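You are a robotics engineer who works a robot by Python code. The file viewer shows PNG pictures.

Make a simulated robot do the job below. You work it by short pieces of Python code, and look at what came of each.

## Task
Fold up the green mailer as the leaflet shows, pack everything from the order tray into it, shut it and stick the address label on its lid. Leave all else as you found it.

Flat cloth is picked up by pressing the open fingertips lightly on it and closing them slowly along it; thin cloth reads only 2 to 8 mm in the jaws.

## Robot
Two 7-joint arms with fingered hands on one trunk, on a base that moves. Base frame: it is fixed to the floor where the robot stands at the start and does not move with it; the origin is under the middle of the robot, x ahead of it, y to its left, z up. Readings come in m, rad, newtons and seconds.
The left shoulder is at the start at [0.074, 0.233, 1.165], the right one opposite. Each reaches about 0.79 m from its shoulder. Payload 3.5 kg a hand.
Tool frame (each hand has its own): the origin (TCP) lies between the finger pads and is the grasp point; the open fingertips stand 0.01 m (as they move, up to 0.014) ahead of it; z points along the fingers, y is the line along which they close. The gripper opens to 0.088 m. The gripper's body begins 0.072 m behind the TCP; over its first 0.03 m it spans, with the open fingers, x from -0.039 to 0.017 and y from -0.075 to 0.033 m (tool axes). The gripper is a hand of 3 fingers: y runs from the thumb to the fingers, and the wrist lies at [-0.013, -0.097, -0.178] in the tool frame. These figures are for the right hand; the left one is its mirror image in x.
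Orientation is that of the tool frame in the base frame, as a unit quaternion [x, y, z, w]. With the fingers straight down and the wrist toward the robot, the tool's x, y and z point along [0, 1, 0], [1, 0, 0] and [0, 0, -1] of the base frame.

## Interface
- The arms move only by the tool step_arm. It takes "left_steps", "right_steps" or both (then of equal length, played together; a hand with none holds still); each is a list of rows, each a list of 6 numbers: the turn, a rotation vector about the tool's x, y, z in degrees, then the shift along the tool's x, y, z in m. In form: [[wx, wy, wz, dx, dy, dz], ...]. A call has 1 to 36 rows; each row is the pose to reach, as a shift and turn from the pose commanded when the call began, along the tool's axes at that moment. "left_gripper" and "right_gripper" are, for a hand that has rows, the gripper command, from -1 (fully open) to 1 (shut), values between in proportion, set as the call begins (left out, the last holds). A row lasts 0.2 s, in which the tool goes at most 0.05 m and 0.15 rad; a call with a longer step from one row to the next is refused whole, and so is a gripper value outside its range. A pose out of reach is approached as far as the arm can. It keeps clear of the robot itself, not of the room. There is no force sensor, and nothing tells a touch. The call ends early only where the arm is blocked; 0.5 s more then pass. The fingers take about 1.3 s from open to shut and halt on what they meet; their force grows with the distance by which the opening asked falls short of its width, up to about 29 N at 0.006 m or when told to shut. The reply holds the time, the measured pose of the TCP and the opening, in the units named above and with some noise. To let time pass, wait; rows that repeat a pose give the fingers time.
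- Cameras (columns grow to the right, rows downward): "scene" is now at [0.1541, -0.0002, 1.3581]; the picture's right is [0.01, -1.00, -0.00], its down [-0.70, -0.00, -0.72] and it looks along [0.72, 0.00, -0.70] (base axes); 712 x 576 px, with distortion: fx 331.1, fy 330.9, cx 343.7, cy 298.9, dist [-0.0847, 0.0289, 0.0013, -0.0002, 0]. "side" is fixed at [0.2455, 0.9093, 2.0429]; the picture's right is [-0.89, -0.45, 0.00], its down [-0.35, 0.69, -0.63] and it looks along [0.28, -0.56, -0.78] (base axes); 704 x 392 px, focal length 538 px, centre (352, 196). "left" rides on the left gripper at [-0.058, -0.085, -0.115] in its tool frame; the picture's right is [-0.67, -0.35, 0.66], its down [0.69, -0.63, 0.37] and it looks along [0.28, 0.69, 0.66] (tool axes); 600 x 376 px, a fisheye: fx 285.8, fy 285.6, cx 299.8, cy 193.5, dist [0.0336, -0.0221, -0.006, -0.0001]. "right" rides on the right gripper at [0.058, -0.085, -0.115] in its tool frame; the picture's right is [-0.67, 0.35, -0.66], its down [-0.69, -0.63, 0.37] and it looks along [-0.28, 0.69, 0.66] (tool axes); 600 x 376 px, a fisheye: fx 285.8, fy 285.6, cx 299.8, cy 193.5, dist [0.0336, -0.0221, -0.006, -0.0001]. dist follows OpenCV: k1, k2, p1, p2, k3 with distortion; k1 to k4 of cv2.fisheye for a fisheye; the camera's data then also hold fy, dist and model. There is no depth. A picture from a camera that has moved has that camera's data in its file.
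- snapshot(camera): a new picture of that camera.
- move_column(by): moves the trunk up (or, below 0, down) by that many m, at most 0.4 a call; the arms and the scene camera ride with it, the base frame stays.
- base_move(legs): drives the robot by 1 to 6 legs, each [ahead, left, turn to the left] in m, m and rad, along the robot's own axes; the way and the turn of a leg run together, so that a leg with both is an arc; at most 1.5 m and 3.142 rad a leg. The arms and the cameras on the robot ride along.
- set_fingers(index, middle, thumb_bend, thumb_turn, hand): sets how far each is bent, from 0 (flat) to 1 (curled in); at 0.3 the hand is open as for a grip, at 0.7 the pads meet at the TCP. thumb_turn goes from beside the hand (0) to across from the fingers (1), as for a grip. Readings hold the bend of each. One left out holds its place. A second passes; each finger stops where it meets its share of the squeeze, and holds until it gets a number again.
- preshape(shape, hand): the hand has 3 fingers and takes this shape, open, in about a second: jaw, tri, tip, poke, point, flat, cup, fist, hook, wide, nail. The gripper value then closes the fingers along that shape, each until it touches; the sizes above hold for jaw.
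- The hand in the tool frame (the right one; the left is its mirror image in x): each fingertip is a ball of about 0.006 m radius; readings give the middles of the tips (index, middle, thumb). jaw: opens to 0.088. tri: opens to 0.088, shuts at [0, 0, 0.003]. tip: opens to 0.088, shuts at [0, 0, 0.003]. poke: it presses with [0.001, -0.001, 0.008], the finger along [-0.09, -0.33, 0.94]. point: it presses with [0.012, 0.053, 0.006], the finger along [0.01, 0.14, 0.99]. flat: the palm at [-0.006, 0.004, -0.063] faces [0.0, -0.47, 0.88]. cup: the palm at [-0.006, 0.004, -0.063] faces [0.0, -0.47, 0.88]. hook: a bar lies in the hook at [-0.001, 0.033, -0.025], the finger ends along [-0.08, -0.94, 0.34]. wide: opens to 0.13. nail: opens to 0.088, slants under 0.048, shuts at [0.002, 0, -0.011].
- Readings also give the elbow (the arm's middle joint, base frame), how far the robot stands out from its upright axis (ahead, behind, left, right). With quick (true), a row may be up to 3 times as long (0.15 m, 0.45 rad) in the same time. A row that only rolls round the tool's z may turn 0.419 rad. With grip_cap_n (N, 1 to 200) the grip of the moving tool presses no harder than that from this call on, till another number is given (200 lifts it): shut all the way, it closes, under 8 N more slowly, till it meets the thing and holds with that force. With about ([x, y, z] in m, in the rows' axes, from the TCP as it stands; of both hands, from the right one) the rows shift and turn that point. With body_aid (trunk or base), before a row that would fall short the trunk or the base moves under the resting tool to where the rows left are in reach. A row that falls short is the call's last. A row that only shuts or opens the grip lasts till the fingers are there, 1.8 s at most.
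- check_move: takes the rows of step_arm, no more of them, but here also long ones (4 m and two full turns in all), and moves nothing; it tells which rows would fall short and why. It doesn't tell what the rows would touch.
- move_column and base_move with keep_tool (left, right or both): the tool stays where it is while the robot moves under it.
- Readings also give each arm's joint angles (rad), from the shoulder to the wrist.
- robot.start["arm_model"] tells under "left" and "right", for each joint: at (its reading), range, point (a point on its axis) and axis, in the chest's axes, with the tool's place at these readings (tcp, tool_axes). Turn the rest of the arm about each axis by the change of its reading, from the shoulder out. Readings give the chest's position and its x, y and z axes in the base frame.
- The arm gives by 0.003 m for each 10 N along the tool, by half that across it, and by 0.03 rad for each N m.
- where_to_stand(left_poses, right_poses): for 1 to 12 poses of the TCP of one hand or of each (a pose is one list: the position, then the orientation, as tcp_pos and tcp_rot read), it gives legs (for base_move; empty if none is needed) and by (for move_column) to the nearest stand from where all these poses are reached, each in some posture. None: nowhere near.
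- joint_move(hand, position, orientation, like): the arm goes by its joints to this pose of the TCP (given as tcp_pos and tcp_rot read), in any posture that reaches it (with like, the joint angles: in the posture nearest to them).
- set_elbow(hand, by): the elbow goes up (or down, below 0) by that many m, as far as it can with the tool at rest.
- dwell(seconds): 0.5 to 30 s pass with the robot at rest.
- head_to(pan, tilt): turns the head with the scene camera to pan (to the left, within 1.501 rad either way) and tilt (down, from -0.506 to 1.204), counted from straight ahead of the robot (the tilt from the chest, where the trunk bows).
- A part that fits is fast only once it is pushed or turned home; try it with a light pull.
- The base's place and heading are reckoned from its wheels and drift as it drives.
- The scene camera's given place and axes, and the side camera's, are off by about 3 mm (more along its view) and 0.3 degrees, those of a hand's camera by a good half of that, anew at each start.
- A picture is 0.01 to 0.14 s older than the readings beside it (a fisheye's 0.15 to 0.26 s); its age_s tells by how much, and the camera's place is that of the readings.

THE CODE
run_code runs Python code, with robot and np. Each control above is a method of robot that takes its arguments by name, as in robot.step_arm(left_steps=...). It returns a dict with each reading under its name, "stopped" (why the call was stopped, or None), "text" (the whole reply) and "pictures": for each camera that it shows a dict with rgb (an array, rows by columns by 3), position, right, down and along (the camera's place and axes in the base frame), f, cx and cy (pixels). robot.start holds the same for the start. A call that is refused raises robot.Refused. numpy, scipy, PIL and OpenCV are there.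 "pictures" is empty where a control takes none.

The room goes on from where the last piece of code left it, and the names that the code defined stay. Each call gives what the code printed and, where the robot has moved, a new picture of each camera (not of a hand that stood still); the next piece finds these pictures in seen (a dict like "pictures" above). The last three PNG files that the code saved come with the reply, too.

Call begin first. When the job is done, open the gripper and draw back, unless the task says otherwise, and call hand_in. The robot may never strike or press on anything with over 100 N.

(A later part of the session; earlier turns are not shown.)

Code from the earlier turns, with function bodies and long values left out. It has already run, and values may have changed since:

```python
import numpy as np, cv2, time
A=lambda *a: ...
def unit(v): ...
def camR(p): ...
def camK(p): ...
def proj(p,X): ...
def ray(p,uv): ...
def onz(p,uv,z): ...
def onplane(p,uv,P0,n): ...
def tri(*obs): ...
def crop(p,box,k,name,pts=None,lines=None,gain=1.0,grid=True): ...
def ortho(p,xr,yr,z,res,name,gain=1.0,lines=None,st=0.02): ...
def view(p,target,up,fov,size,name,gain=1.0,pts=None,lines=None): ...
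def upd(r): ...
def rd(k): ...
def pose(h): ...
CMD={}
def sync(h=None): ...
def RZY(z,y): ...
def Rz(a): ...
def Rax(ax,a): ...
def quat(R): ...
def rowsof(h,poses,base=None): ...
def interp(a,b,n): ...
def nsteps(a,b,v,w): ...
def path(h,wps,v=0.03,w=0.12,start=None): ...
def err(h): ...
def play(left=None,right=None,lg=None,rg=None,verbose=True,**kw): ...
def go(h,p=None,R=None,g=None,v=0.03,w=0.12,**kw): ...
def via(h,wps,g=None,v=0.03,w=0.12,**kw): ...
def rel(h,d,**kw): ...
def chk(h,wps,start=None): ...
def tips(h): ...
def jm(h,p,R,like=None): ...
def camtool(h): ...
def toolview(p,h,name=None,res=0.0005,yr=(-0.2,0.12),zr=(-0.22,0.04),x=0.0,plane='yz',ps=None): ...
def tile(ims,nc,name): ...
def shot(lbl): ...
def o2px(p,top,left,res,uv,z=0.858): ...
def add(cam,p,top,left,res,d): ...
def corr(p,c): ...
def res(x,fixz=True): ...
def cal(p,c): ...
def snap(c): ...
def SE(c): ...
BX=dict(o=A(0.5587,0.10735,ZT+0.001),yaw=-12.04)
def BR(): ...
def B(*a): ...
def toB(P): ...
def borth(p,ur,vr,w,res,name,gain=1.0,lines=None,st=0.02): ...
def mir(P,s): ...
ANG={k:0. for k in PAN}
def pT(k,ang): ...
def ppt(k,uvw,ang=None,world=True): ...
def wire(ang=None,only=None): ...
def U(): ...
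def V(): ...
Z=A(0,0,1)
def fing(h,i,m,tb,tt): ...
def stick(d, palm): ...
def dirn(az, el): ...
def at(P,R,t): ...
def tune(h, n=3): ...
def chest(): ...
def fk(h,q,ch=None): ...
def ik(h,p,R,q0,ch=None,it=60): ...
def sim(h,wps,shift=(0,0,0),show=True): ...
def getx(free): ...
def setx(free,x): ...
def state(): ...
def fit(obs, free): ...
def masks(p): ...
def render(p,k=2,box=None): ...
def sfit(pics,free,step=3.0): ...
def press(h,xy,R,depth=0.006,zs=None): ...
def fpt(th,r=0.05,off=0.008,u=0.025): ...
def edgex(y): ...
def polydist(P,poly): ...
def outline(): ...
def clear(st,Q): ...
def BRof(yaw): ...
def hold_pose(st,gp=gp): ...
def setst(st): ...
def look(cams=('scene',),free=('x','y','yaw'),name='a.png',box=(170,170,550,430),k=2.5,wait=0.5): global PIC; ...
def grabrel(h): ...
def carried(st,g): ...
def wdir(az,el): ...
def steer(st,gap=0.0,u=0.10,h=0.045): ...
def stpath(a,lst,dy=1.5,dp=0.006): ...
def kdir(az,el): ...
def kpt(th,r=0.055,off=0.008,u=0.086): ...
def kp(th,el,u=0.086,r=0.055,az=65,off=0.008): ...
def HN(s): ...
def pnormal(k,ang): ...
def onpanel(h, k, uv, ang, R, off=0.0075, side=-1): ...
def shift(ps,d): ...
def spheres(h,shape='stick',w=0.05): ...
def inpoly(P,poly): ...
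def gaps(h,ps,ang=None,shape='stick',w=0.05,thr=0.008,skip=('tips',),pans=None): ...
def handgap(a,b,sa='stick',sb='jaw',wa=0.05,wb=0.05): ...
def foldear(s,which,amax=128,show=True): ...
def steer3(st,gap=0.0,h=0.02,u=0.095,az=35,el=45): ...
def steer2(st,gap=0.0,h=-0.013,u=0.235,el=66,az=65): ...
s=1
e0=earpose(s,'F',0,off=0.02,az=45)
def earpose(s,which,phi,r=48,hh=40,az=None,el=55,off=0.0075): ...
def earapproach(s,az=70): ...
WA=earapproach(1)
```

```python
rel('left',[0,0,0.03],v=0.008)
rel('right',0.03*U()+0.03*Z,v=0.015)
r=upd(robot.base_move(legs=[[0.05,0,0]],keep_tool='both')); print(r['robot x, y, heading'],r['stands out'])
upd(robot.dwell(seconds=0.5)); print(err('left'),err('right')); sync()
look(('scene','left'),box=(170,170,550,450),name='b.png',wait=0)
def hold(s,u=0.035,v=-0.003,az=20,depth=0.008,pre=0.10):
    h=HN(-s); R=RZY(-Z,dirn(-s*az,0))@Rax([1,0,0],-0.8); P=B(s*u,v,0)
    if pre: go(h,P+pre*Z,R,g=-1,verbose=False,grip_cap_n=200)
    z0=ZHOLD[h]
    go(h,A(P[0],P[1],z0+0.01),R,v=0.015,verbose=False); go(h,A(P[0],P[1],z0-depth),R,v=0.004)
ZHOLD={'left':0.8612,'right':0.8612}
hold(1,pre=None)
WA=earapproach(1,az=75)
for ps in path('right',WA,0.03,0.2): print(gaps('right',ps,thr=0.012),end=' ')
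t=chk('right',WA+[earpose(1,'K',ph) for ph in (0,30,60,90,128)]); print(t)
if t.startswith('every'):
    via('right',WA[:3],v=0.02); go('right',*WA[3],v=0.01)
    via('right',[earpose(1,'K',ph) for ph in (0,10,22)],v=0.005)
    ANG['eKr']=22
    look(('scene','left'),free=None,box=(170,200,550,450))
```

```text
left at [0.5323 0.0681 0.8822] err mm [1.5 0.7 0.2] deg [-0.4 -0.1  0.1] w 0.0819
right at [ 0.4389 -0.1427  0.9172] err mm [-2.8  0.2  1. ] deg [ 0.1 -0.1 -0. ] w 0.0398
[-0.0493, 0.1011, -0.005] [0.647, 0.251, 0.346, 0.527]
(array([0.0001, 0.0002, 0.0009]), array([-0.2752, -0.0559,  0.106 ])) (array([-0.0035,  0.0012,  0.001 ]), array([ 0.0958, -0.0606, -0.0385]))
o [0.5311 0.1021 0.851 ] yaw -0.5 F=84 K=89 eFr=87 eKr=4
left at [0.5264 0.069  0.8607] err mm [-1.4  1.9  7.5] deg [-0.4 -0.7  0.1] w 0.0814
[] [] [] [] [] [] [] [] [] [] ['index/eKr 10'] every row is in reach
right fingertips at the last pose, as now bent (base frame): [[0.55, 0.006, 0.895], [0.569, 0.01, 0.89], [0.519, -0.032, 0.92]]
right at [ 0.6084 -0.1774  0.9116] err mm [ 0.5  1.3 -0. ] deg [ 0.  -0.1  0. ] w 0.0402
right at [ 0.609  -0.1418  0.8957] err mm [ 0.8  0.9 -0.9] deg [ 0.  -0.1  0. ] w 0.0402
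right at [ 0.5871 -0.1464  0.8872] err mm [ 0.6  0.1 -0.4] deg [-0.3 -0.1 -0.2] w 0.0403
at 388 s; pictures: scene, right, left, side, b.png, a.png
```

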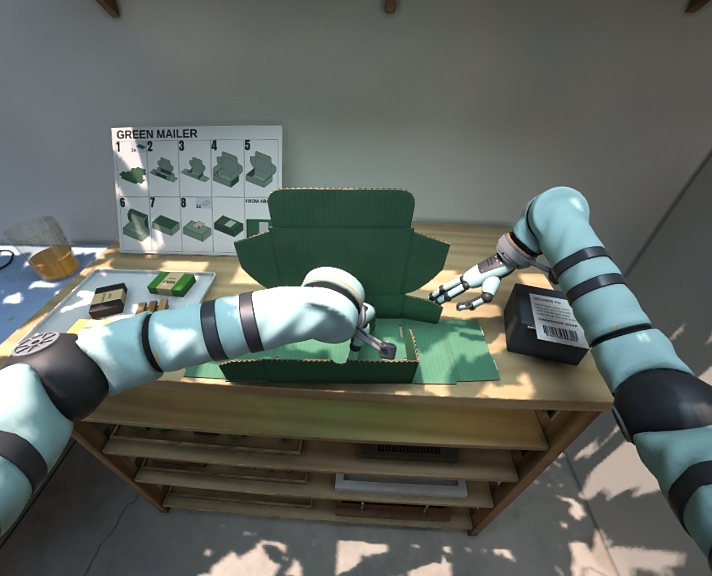

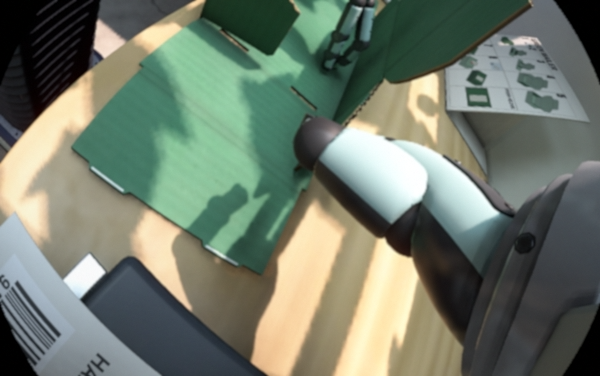

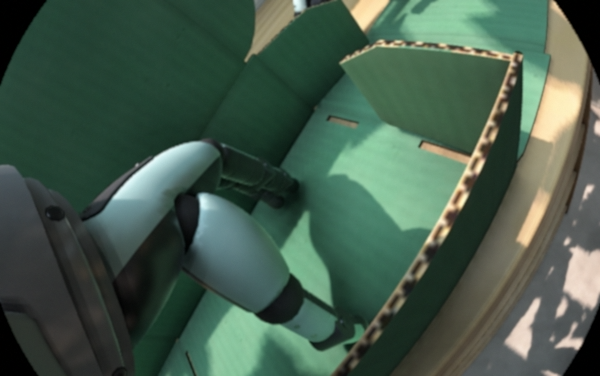

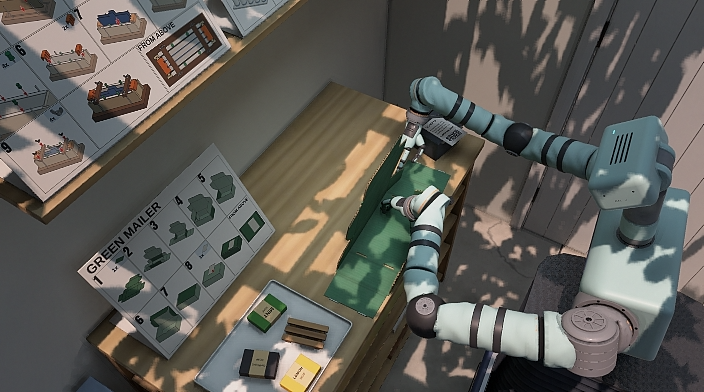

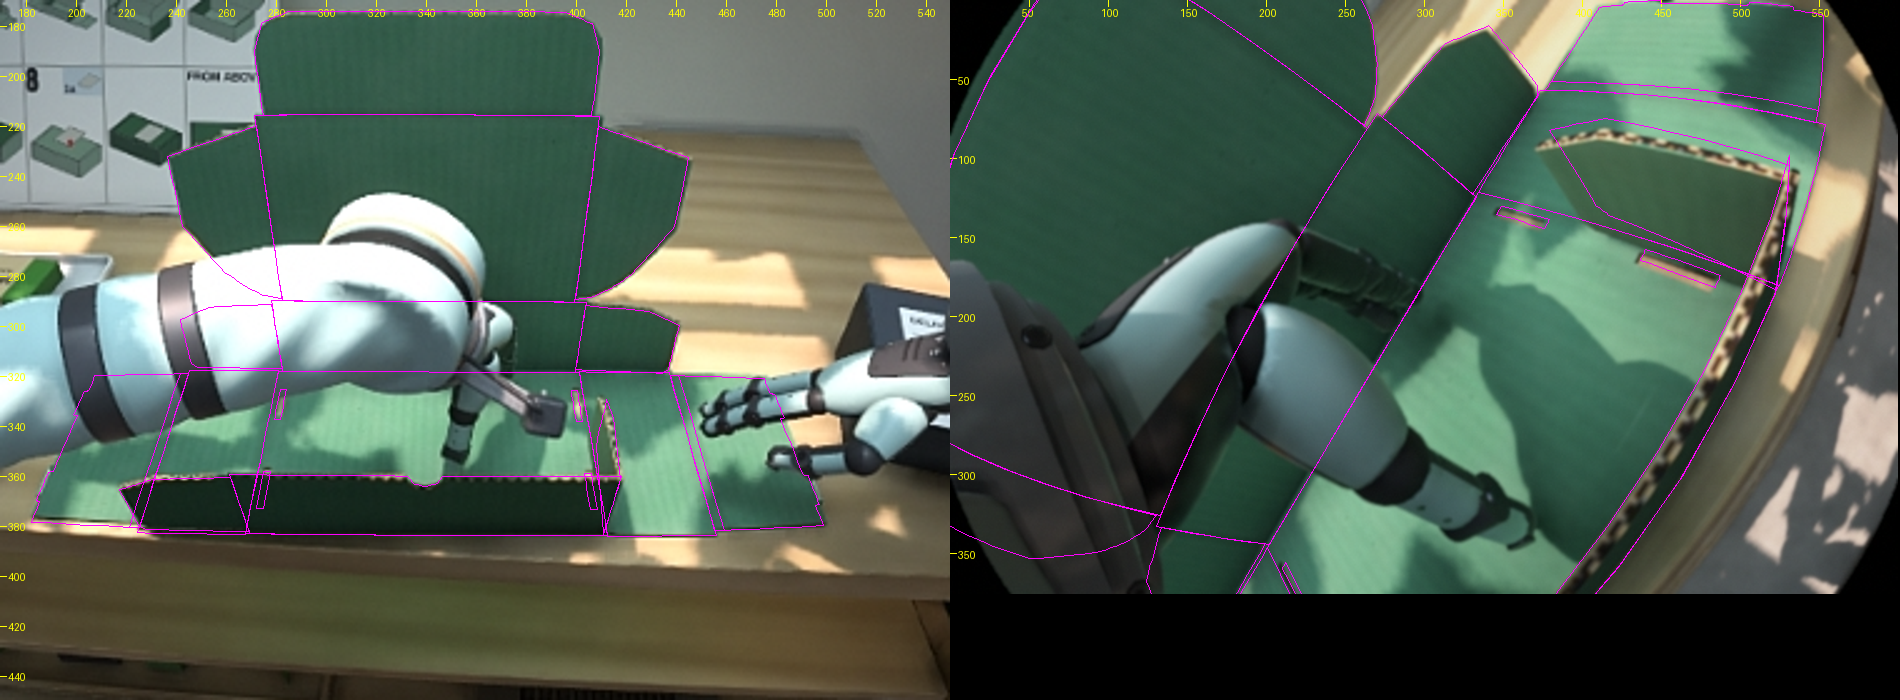

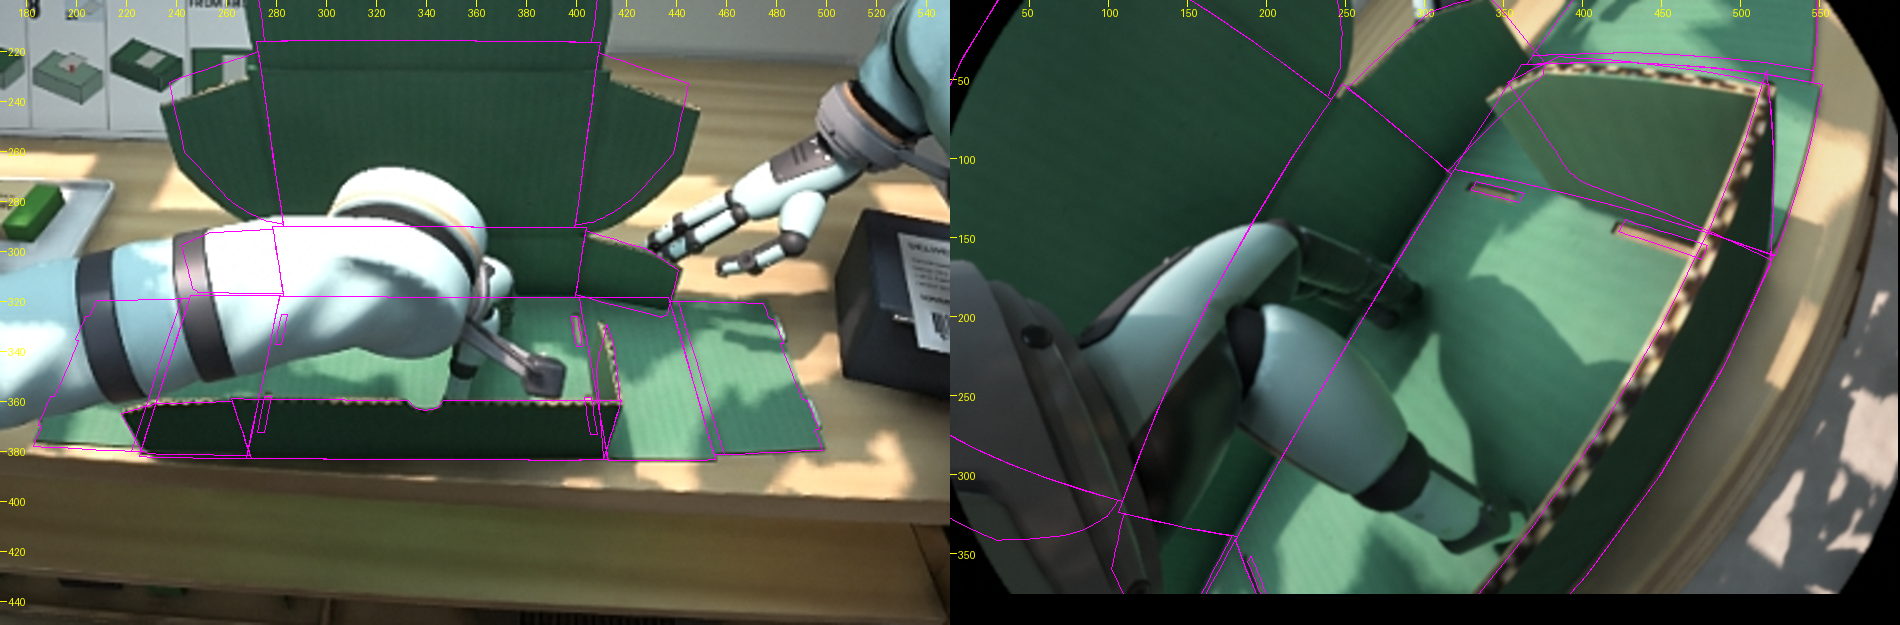

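```python
ANG['eFr']=91; ANG['F']=83; ANG['K']=92
via('right',[earpose(1,'K',ph,hh=hh,az=85) for ph,hh in ((28,34),(38,28),(50,26),(60,26))],v=0.005)
ANG['eKr']=58
look(('scene','left'),free=('K',),box=(170,170,550,450))
```

```text
right at [ 0.5621 -0.1341  0.8734] err mm [ 2.9 -4.7  1.2] deg [ 1.1 -0.1 -2.4] w 0.0465
o [0.5311 0.1021 0.851 ] yaw -0.5 F=83 K=107 eFr=91 eKr=58
at 394 s; pictures: scene, right, side, a.png
```

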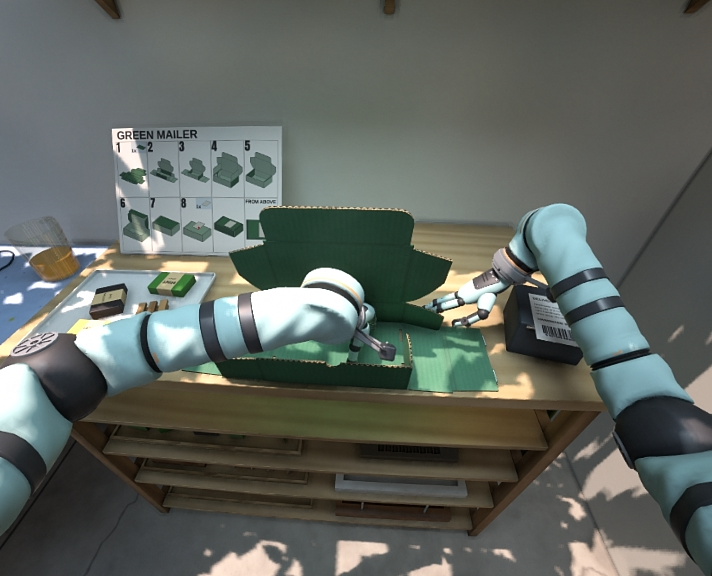

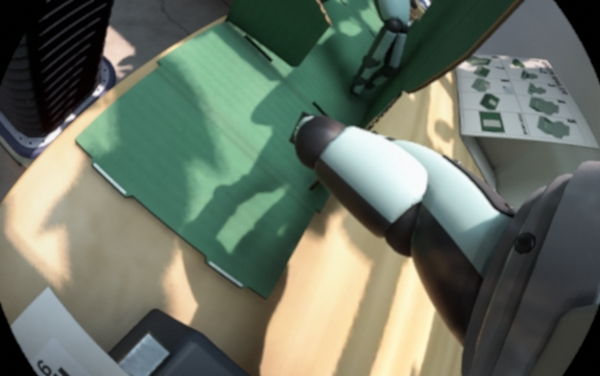

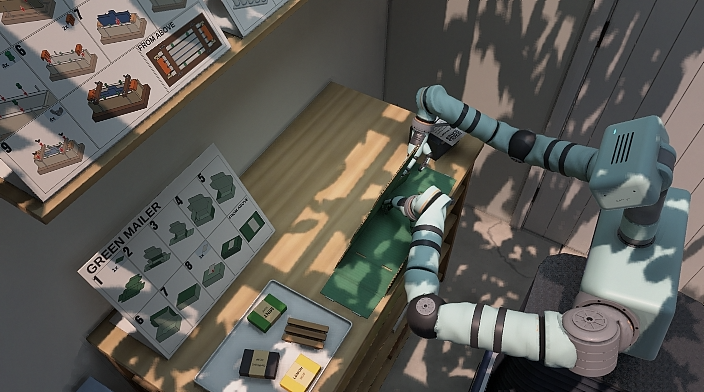

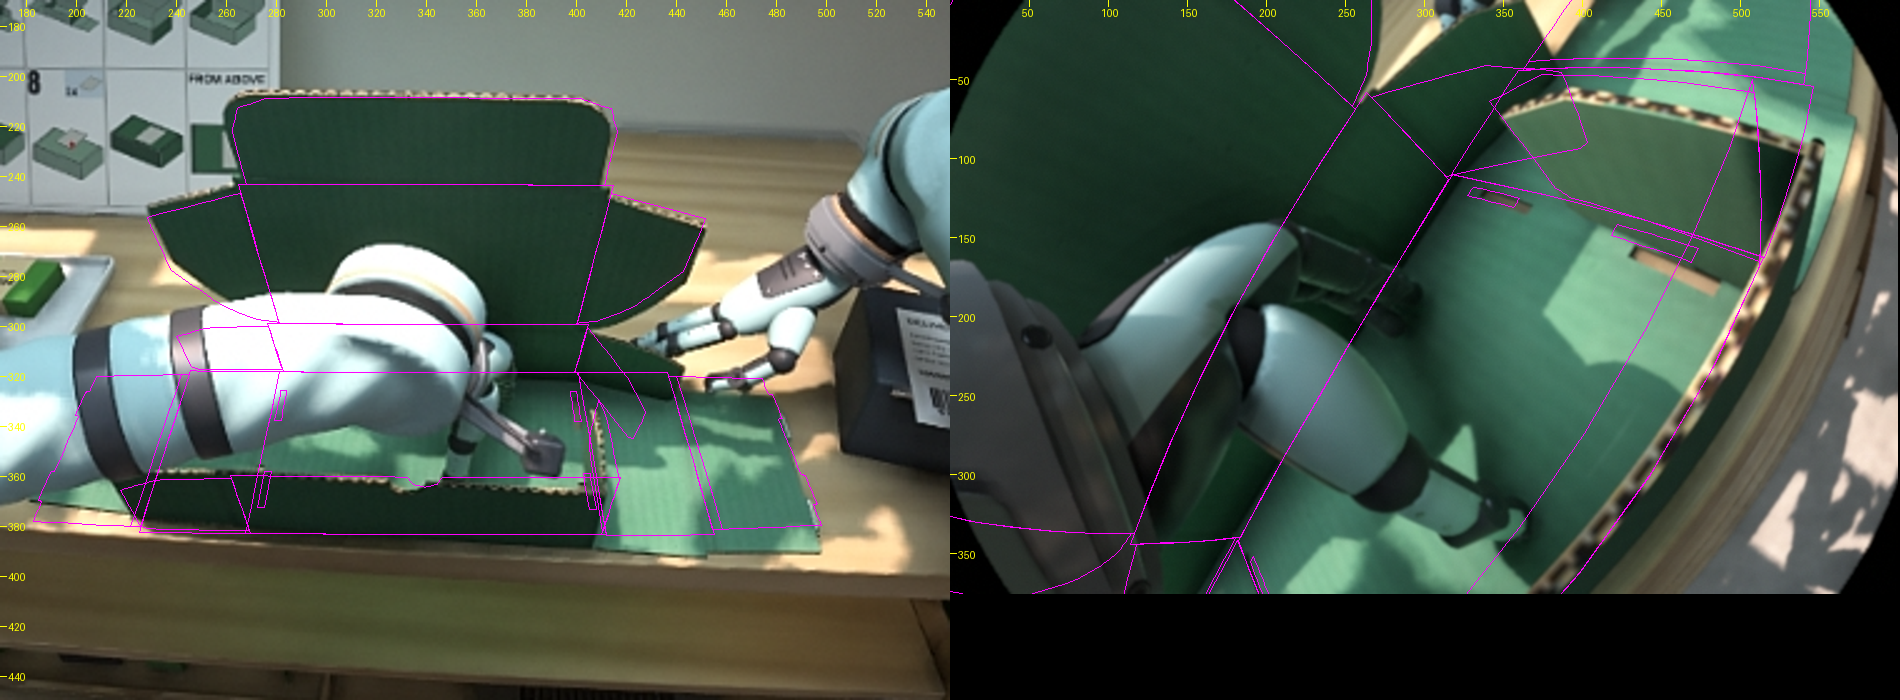

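```python
r1=snap('right'); l1=snap('left')
via('right',[earpose(1,'K',ph,hh=hh,az=85,off=o) for ph,hh,o in ((40,28,0.0075),(20,34,0.0075),(0,38,0.014))],v=0.008)
ANG['eKr']=8; ANG['K']=96; BX['yaw']=-3
look(('scene','left','right'),free=('x','y','yaw','K'),box=(170,170,550,450),wait=1)
view(l1,B(0.15,0.075,0.02),Z,35,(900,700),'b.png',gain=1.8);
```

```text
right at [ 0.6072 -0.1449  0.8904] err mm [0.4 0.3 0.1] deg [ 0.  0. -0.] w 0.0399
o [0.528  0.1093 0.851 ] yaw -6.2 F=83 K=94 eFr=91 eKr=8
at 400 s; pictures: scene, right, side, a.png, b.png
```

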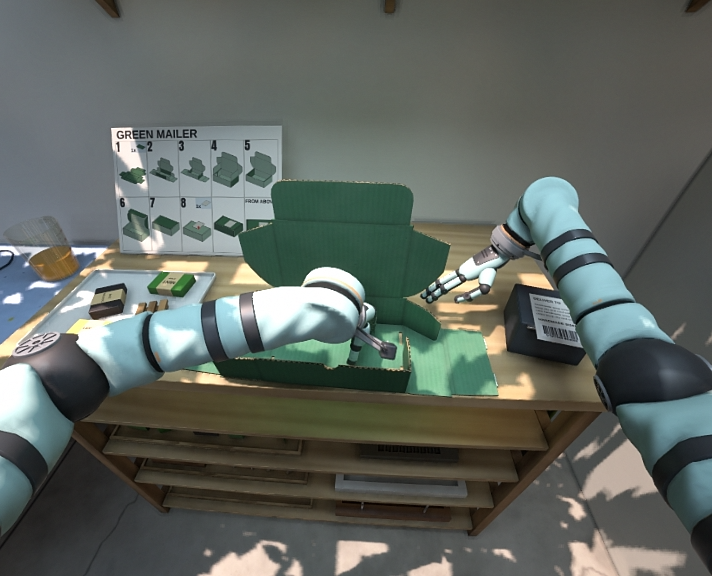

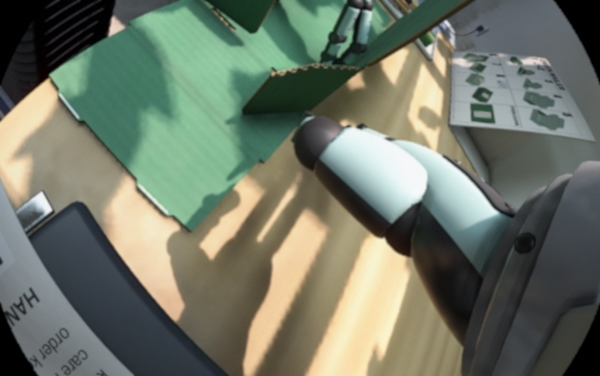

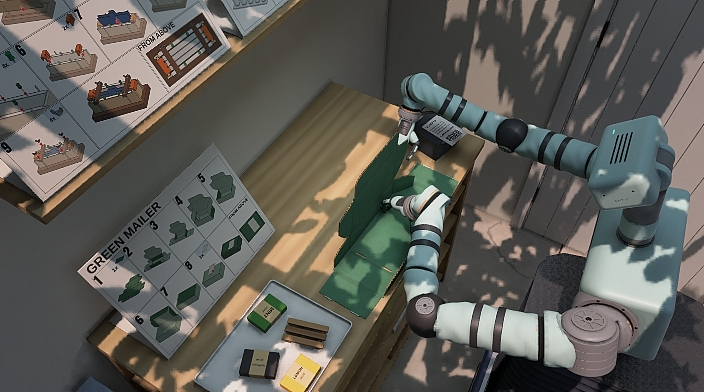

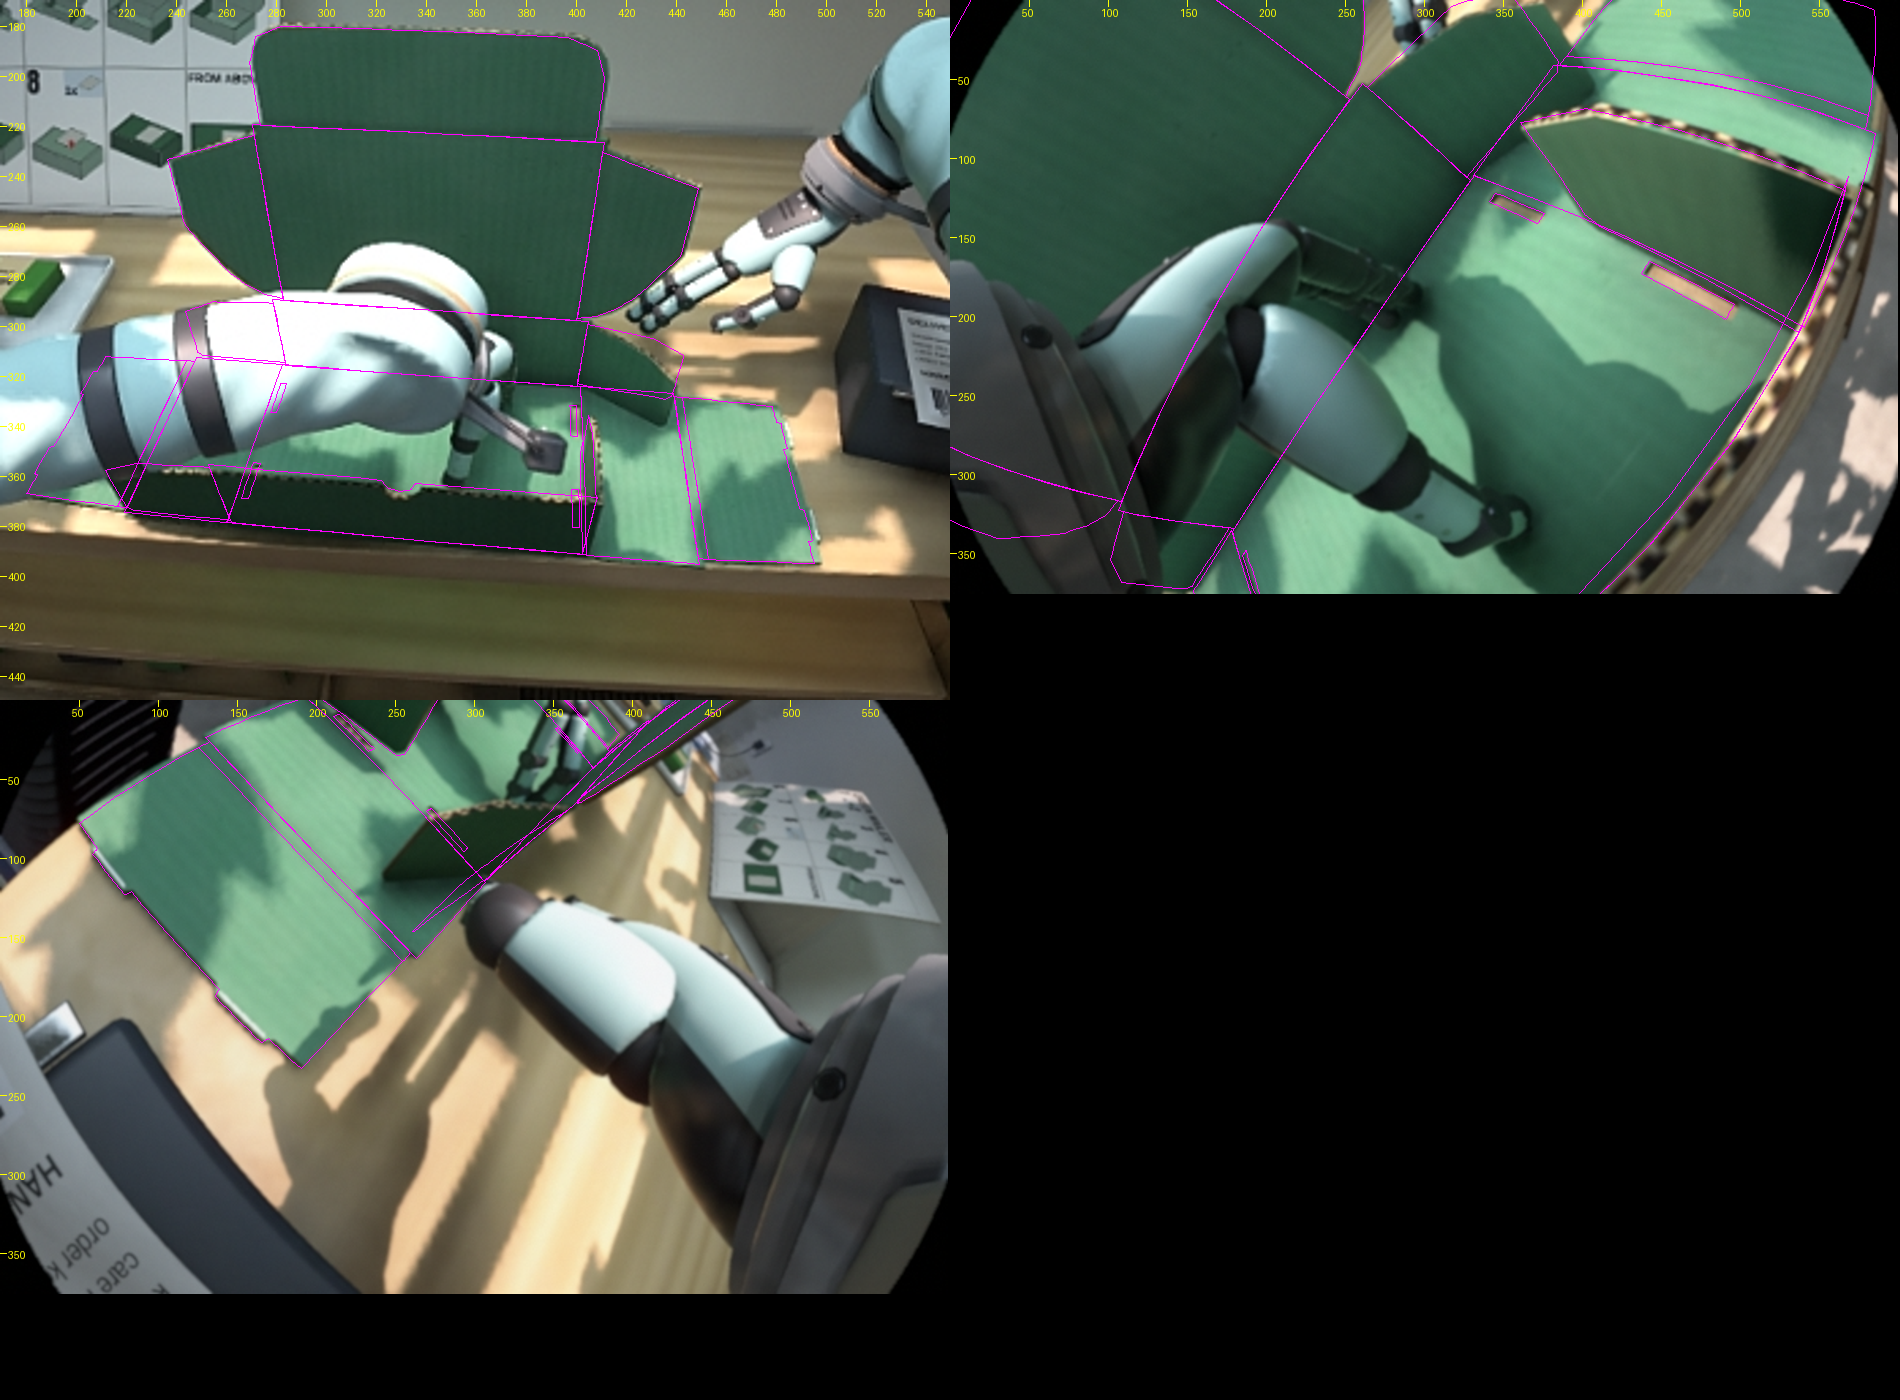

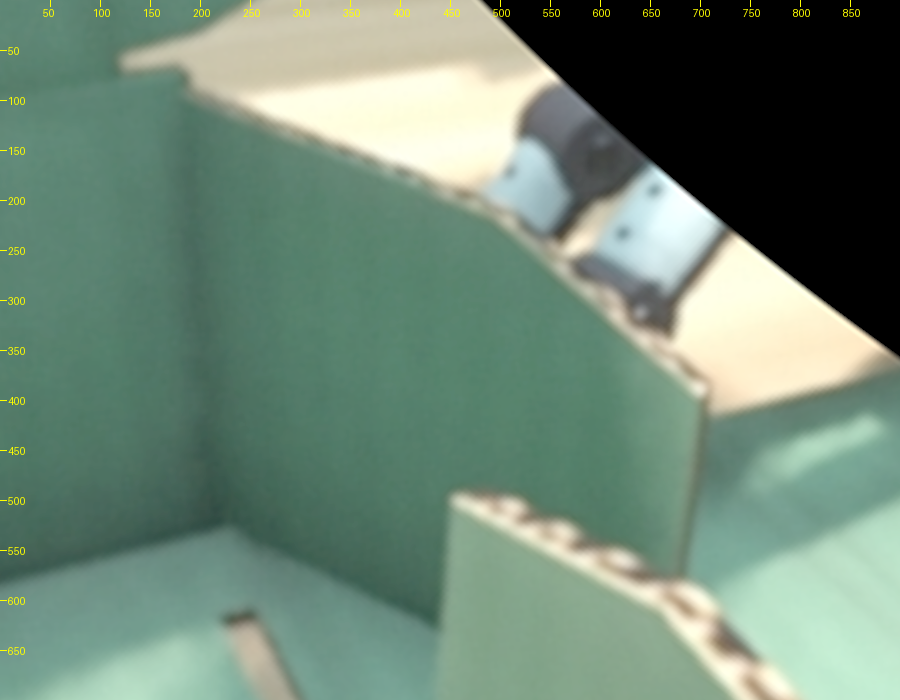

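```python
ANG['eKr']=32; ANG['F']=81
fit([(PIC['right'],'eKr',(182,80),(243.7,112.7)),(PIC['right'],'eKr',(183,126),(271,74))],['eKr'])
def guarded(h,poses,lim=0.9,limp=0.005,v=0.005,w=0.05,verbose=True):
    for i,ps in enumerate(poses):
        ok=go(h,*ps,v=v,w=w,verbose=False); e=err(h)
        if verbose: print(i,(e[0]*1000).round(1),e[1].round(1),end=' | ')
        if not ok or np.linalg.norm(e[1])>lim or np.linalg.norm(e[0])>limp: print('GUARD at',i); return False
    print(); return True
a0=ANG['eKr']
go('right',*earpose(1,'K',a0-12,hh=15,az=92,r=50,off=0.012),v=0.01)
P=[earpose(1,'K',ph,hh=14+max(0,ph-a0)*0.15,az=92-max(0,ph-50)*0.2,r=50) for ph in np.arange(a0-4,92,9)]
print(gaps('right',P[0]),gaps('right',P[-1],{'eKr':90}))
guarded('right',P)
ANG['eKr']=85
look(('scene','left'),free=('K',),box=(170,170,550,450))
```

```text
o [0.528  0.1093 0.851 ] yaw -6.2 F=81 K=94 eFr=91 eKr=32 res [-2.6  0.4 -1.   0.3]
right at [ 0.579  -0.1484  0.8622] err mm [ 0.6  1.5 -0.4] deg [ 0.  -0.3  0.3] w 0.0404
[] ['middle/eKr 7']
0 [ 0.2  0.7 -1.4] [-0.1 -0.2  0.2] | 1 [ 0.5 -0.5 -0.3] [-0.1 -0.3  0.2] | 2 [-0.8  0.6 -0.2] [-0.1 -0.3  0.2] | 3 [-1.   0.6 -1. ] [ 0.  -0.1 -0. ] | 4 [ 0.1 -0.5 -1.4] [ 0.1 -0.1  0.2] | 5 [ 0.6  0.  -0.8] [ 0.1 -0.1  0.4] | 6 [-0.1  0.5 -1.2] [-0.2 -0.4  0.2] | 7 [-1.5 -1.  -1.7] [-0.2 -0.2  0.2] | 
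o [0.528  0.1093 0.851 ] yaw -6.2 F=81 K=92 eFr=91 eKr=85
at 412 s; pictures: scene, right, side, a.png
```

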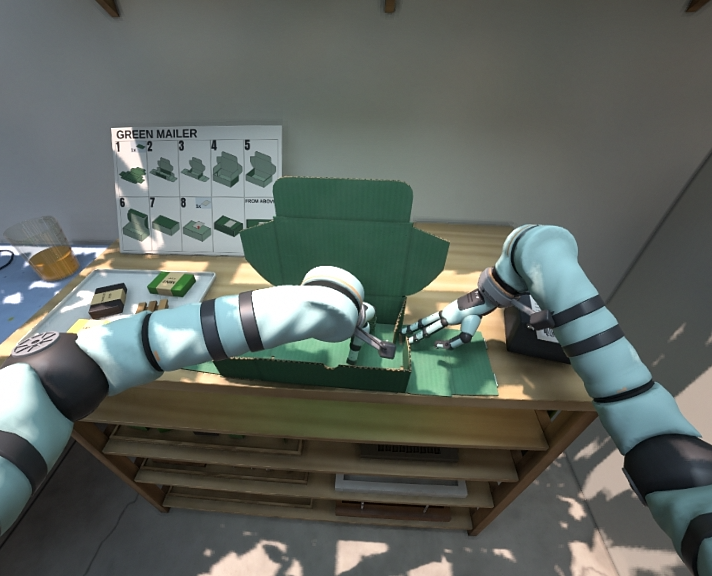

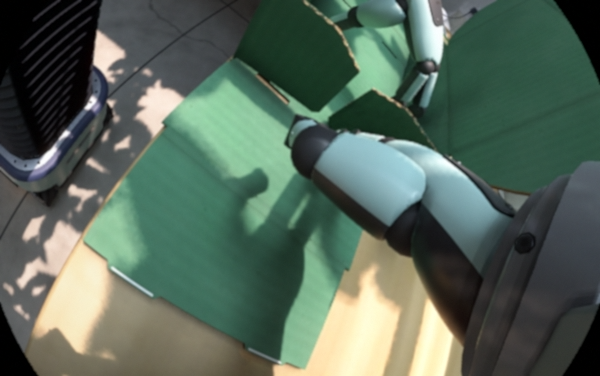

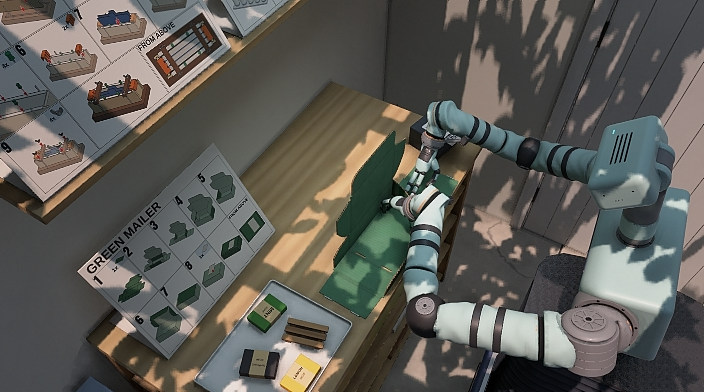

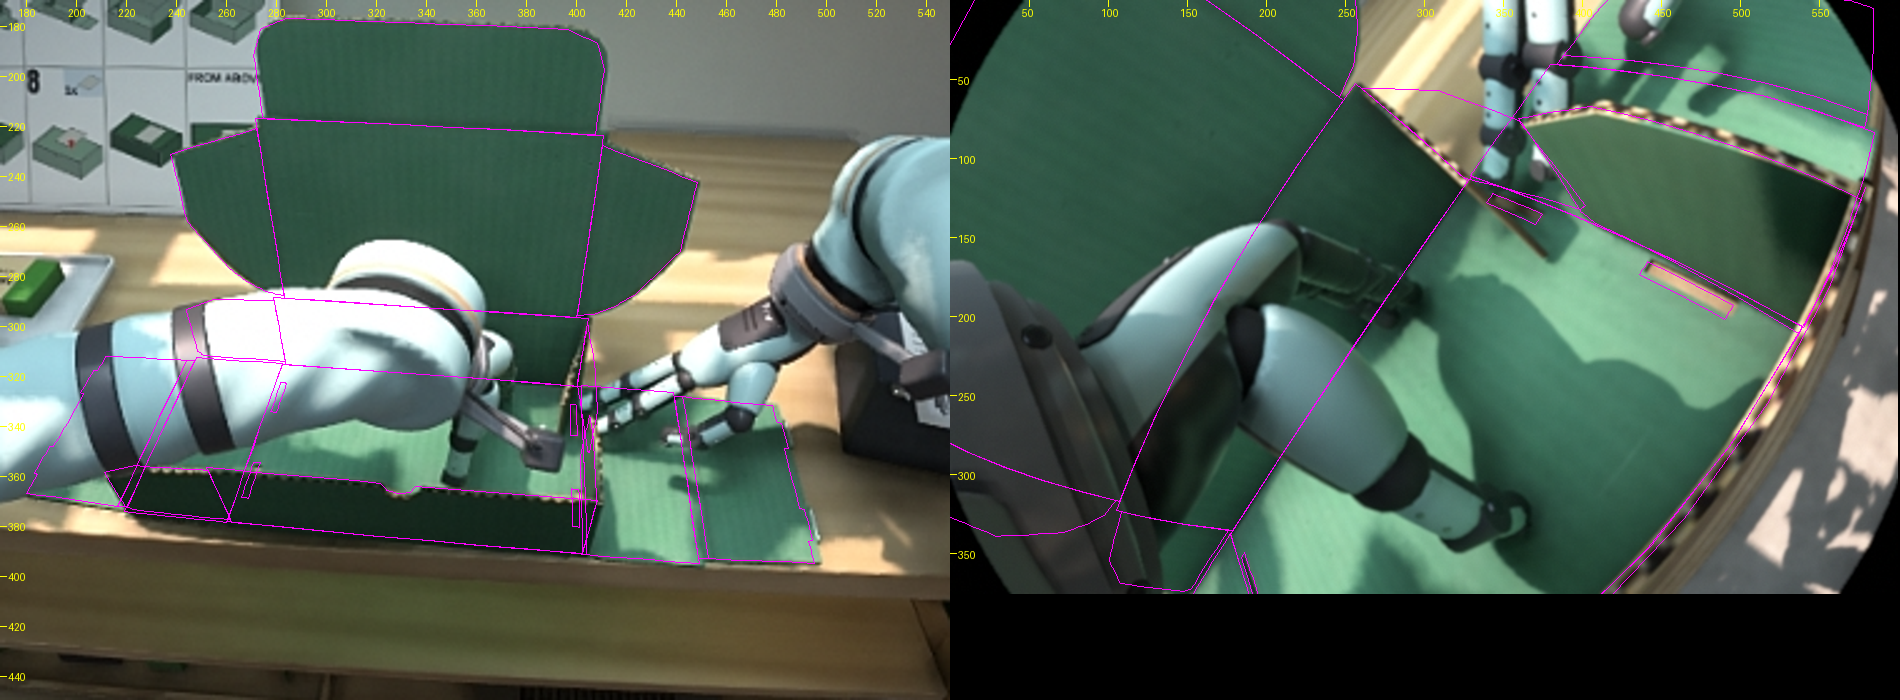

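```python
P=[earpose(1,'K',ph,hh=24,az=84,r=50) for ph in (100,109,118)]
guarded('right',P)
l1=snap('left')
via('right',[earpose(1,'K',ph,hh=24,az=84,r=50) for ph in (100,80,62)],v=0.008)
ANG['eKr']=88
look(('scene','left'),free=('K',),box=(170,170,550,450),wait=1)
crop(l1,(200,0,600,250),2.5,'b.png',lines=wire({'eKr':128}));
```

```text
0 [ 0.3  0.8 -0.7] [-0.2 -0.2  0.1] | 1 [ 0.2  1.1 -1.5] [-0.3 -0.3  0.1] | 2 [-0.5  2.6  0.5] [-0.1 -0.3  0.2] | 
right at [ 0.5294 -0.1218  0.8704] err mm [0.4 1.  0.1] deg [-0.  -0.2  0.1] w 0.0393
o [0.528  0.1093 0.851 ] yaw -6.2 F=81 K=88 eFr=91 eKr=88
at 420 s; pictures: scene, right, side, a.png, b.png
```

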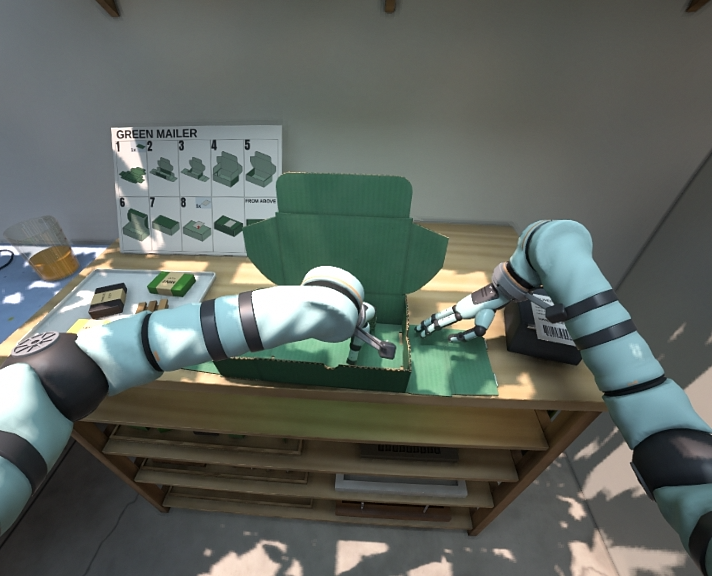

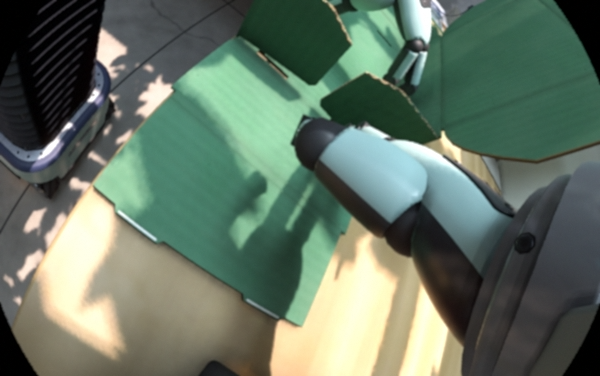

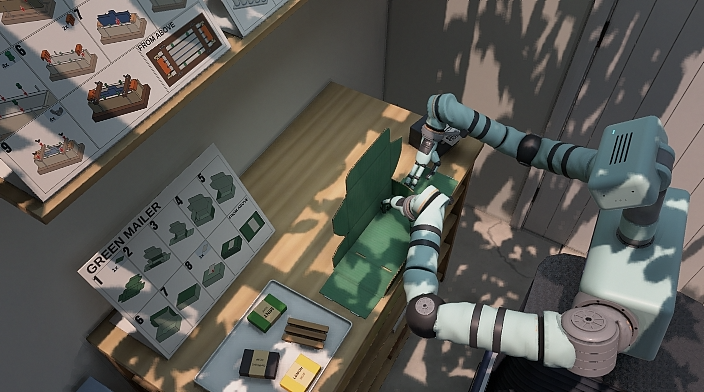

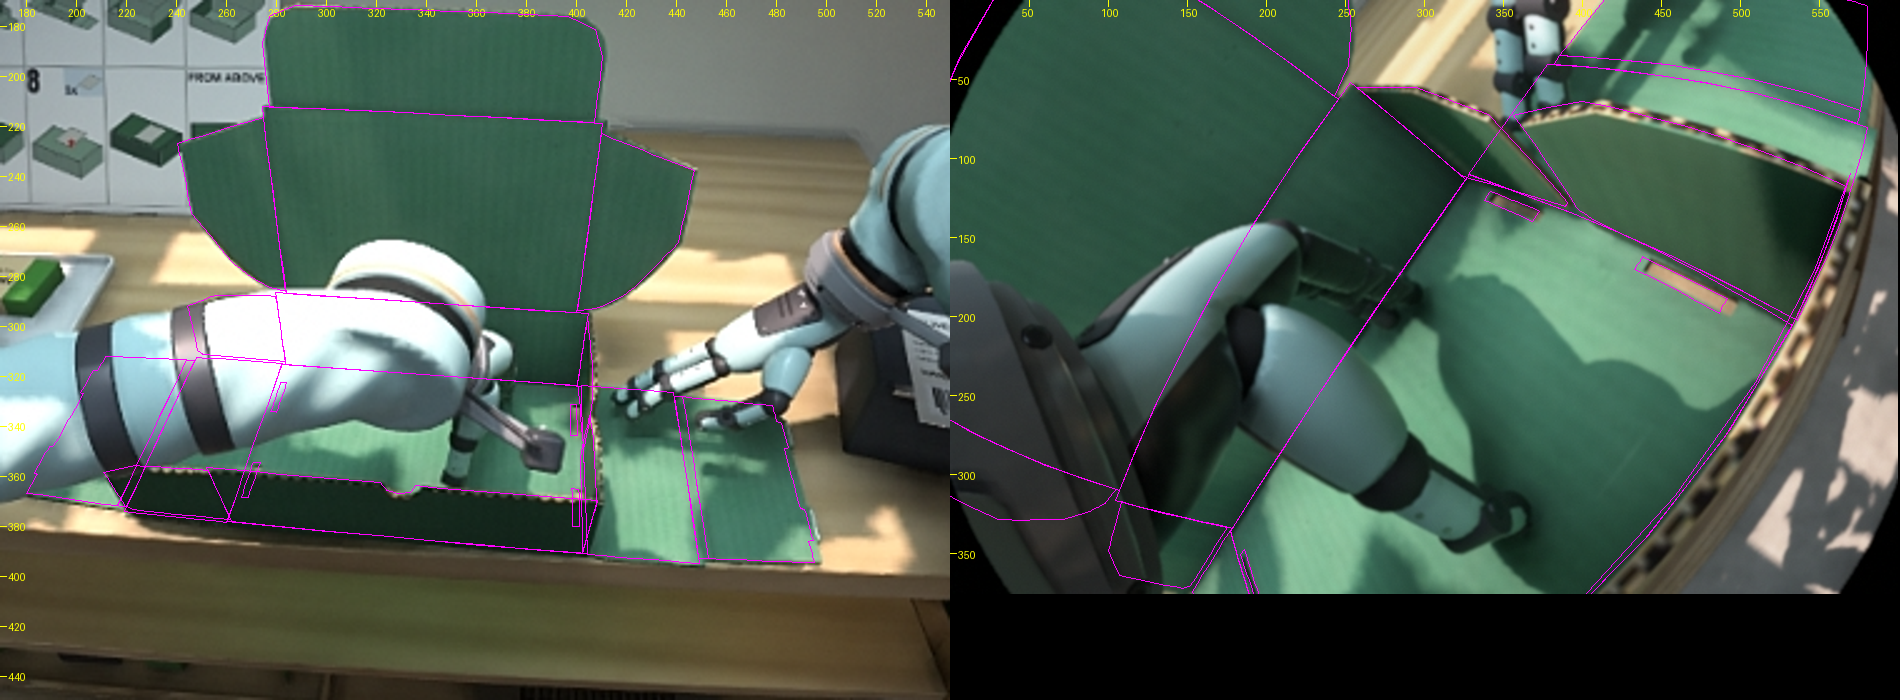

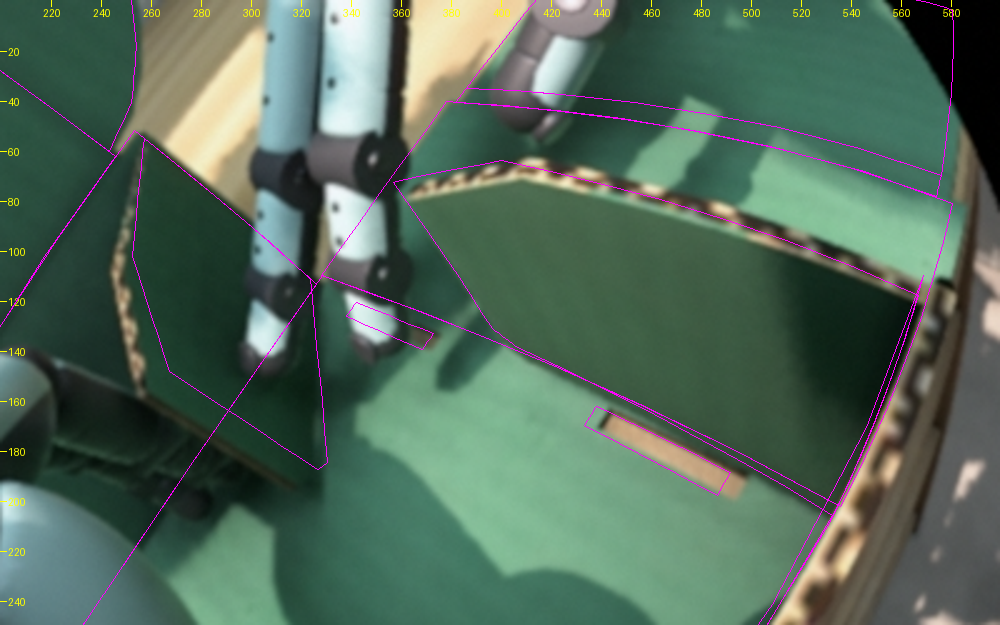

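```python
rel('right',0.03*U()-0.03*V()+0.05*Z,v=0.015)
go('right',B(0.22,-0.09,0.12),RZY(-Z,dirn(30,0)))
upd(robot.preshape(shape='jaw',hand='right'))
rel('left',[0,0,0.014],v=0.004,verbose=False); rel('left',0.09*Z-0.02*V(),v=0.02)
look(('scene','left','right'),free=('x','y','yaw','K'),box=(170,170,550,450),name='b.png')
go('left',B(-0.25,-0.14,0.12),stick(dirn(-45,55),-Z))
fing('left',0,0,1,0.1)
s=-1
e0=earpose(s,'F',0,off=0.02,hh=22)
print(chk('left',[e0]+[earpose(s,'F',ph,hh=22) for ph in (0,60,120)])[:200])
for az in (85,92,100): print(az,chk('left',[shift(earpose(s,'K',0,hh=15,az=az,r=50),-0.04*U()+0.02*Z)]+[earpose(s,'K',ph,hh=15,az=az,r=50) for ph in (0,60,120)])[:200])
print(chk('right',[(B(-0.03,0.0,0.1),RZY(-Z,dirn(20,0))),(B(-0.03,0.012,0.005),RZY(-Z,dirn(20,0)))]))
```

```text
right at [ 0.4963 -0.149   0.9194] err mm [ 0.4  0.4 -0.9] deg [-0.  -0.1  0.1] w 0.0394
right at [ 0.4157 -0.0992  0.9704] err mm [ 0.8  0.6 -0.6] deg [-0.2 -0.1  0.1] w 0.0392
left at [0.5068 0.0711 0.9567] err mm [-1.1  1.8 -0.5] deg [-0.4 -0.1  0.1] w 0.0876
o [0.5255 0.1079 0.851 ] yaw -5.7 F=81 K=87 eFr=91 eKr=88
left at [0.4092 0.3731 0.9721] err mm [-1.9  2.5  1.1] deg [-0.3 -0.1  0.3] w 0.0876
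left bend [0.02, 0.0, 1.0, 0.29] [[-0.0089, 0.0779, -0.0173], [0.0082, 0.0889, -0.0163], [-0.0248, 0.0302, -0.0309]]
every row is in reach
left fingertips at the last pose, as now bent (base frame): [[0.494, 0.215, 0.88], [0.514, 0.207, 0.877], [0.471, 0.255, 0.902]]
85 left hand would fall short: row 1, 2 (row 1: the arm is stretched; short by 0.024 m and 0.07 rad; another posture of the arm reaches the last pose; with body_aid the robot looks for a place from which
92 left hand would fall short: row 1, 2, 3 (row 1: the arm is stretched; short by 0.039 m and 0.122 rad; another posture of the arm reaches the last pose; with body_aid the robot looks for a place from w
100 left hand would fall short: row 1, 2, 3 (row 1: the arm is stretched; short by 0.055 m and 0.192 rad; another posture of the arm reaches the last pose; with body_aid the robot looks for a place from w
every row is in reach
right fingertips at the last pose, as now bent (base frame): [[0.587, 0.154, 0.853], [0.591, 0.141, 0.852], [0.492, 0.125, 0.854]]
at 436 s; pictures: scene, right, left, side, b.png
```

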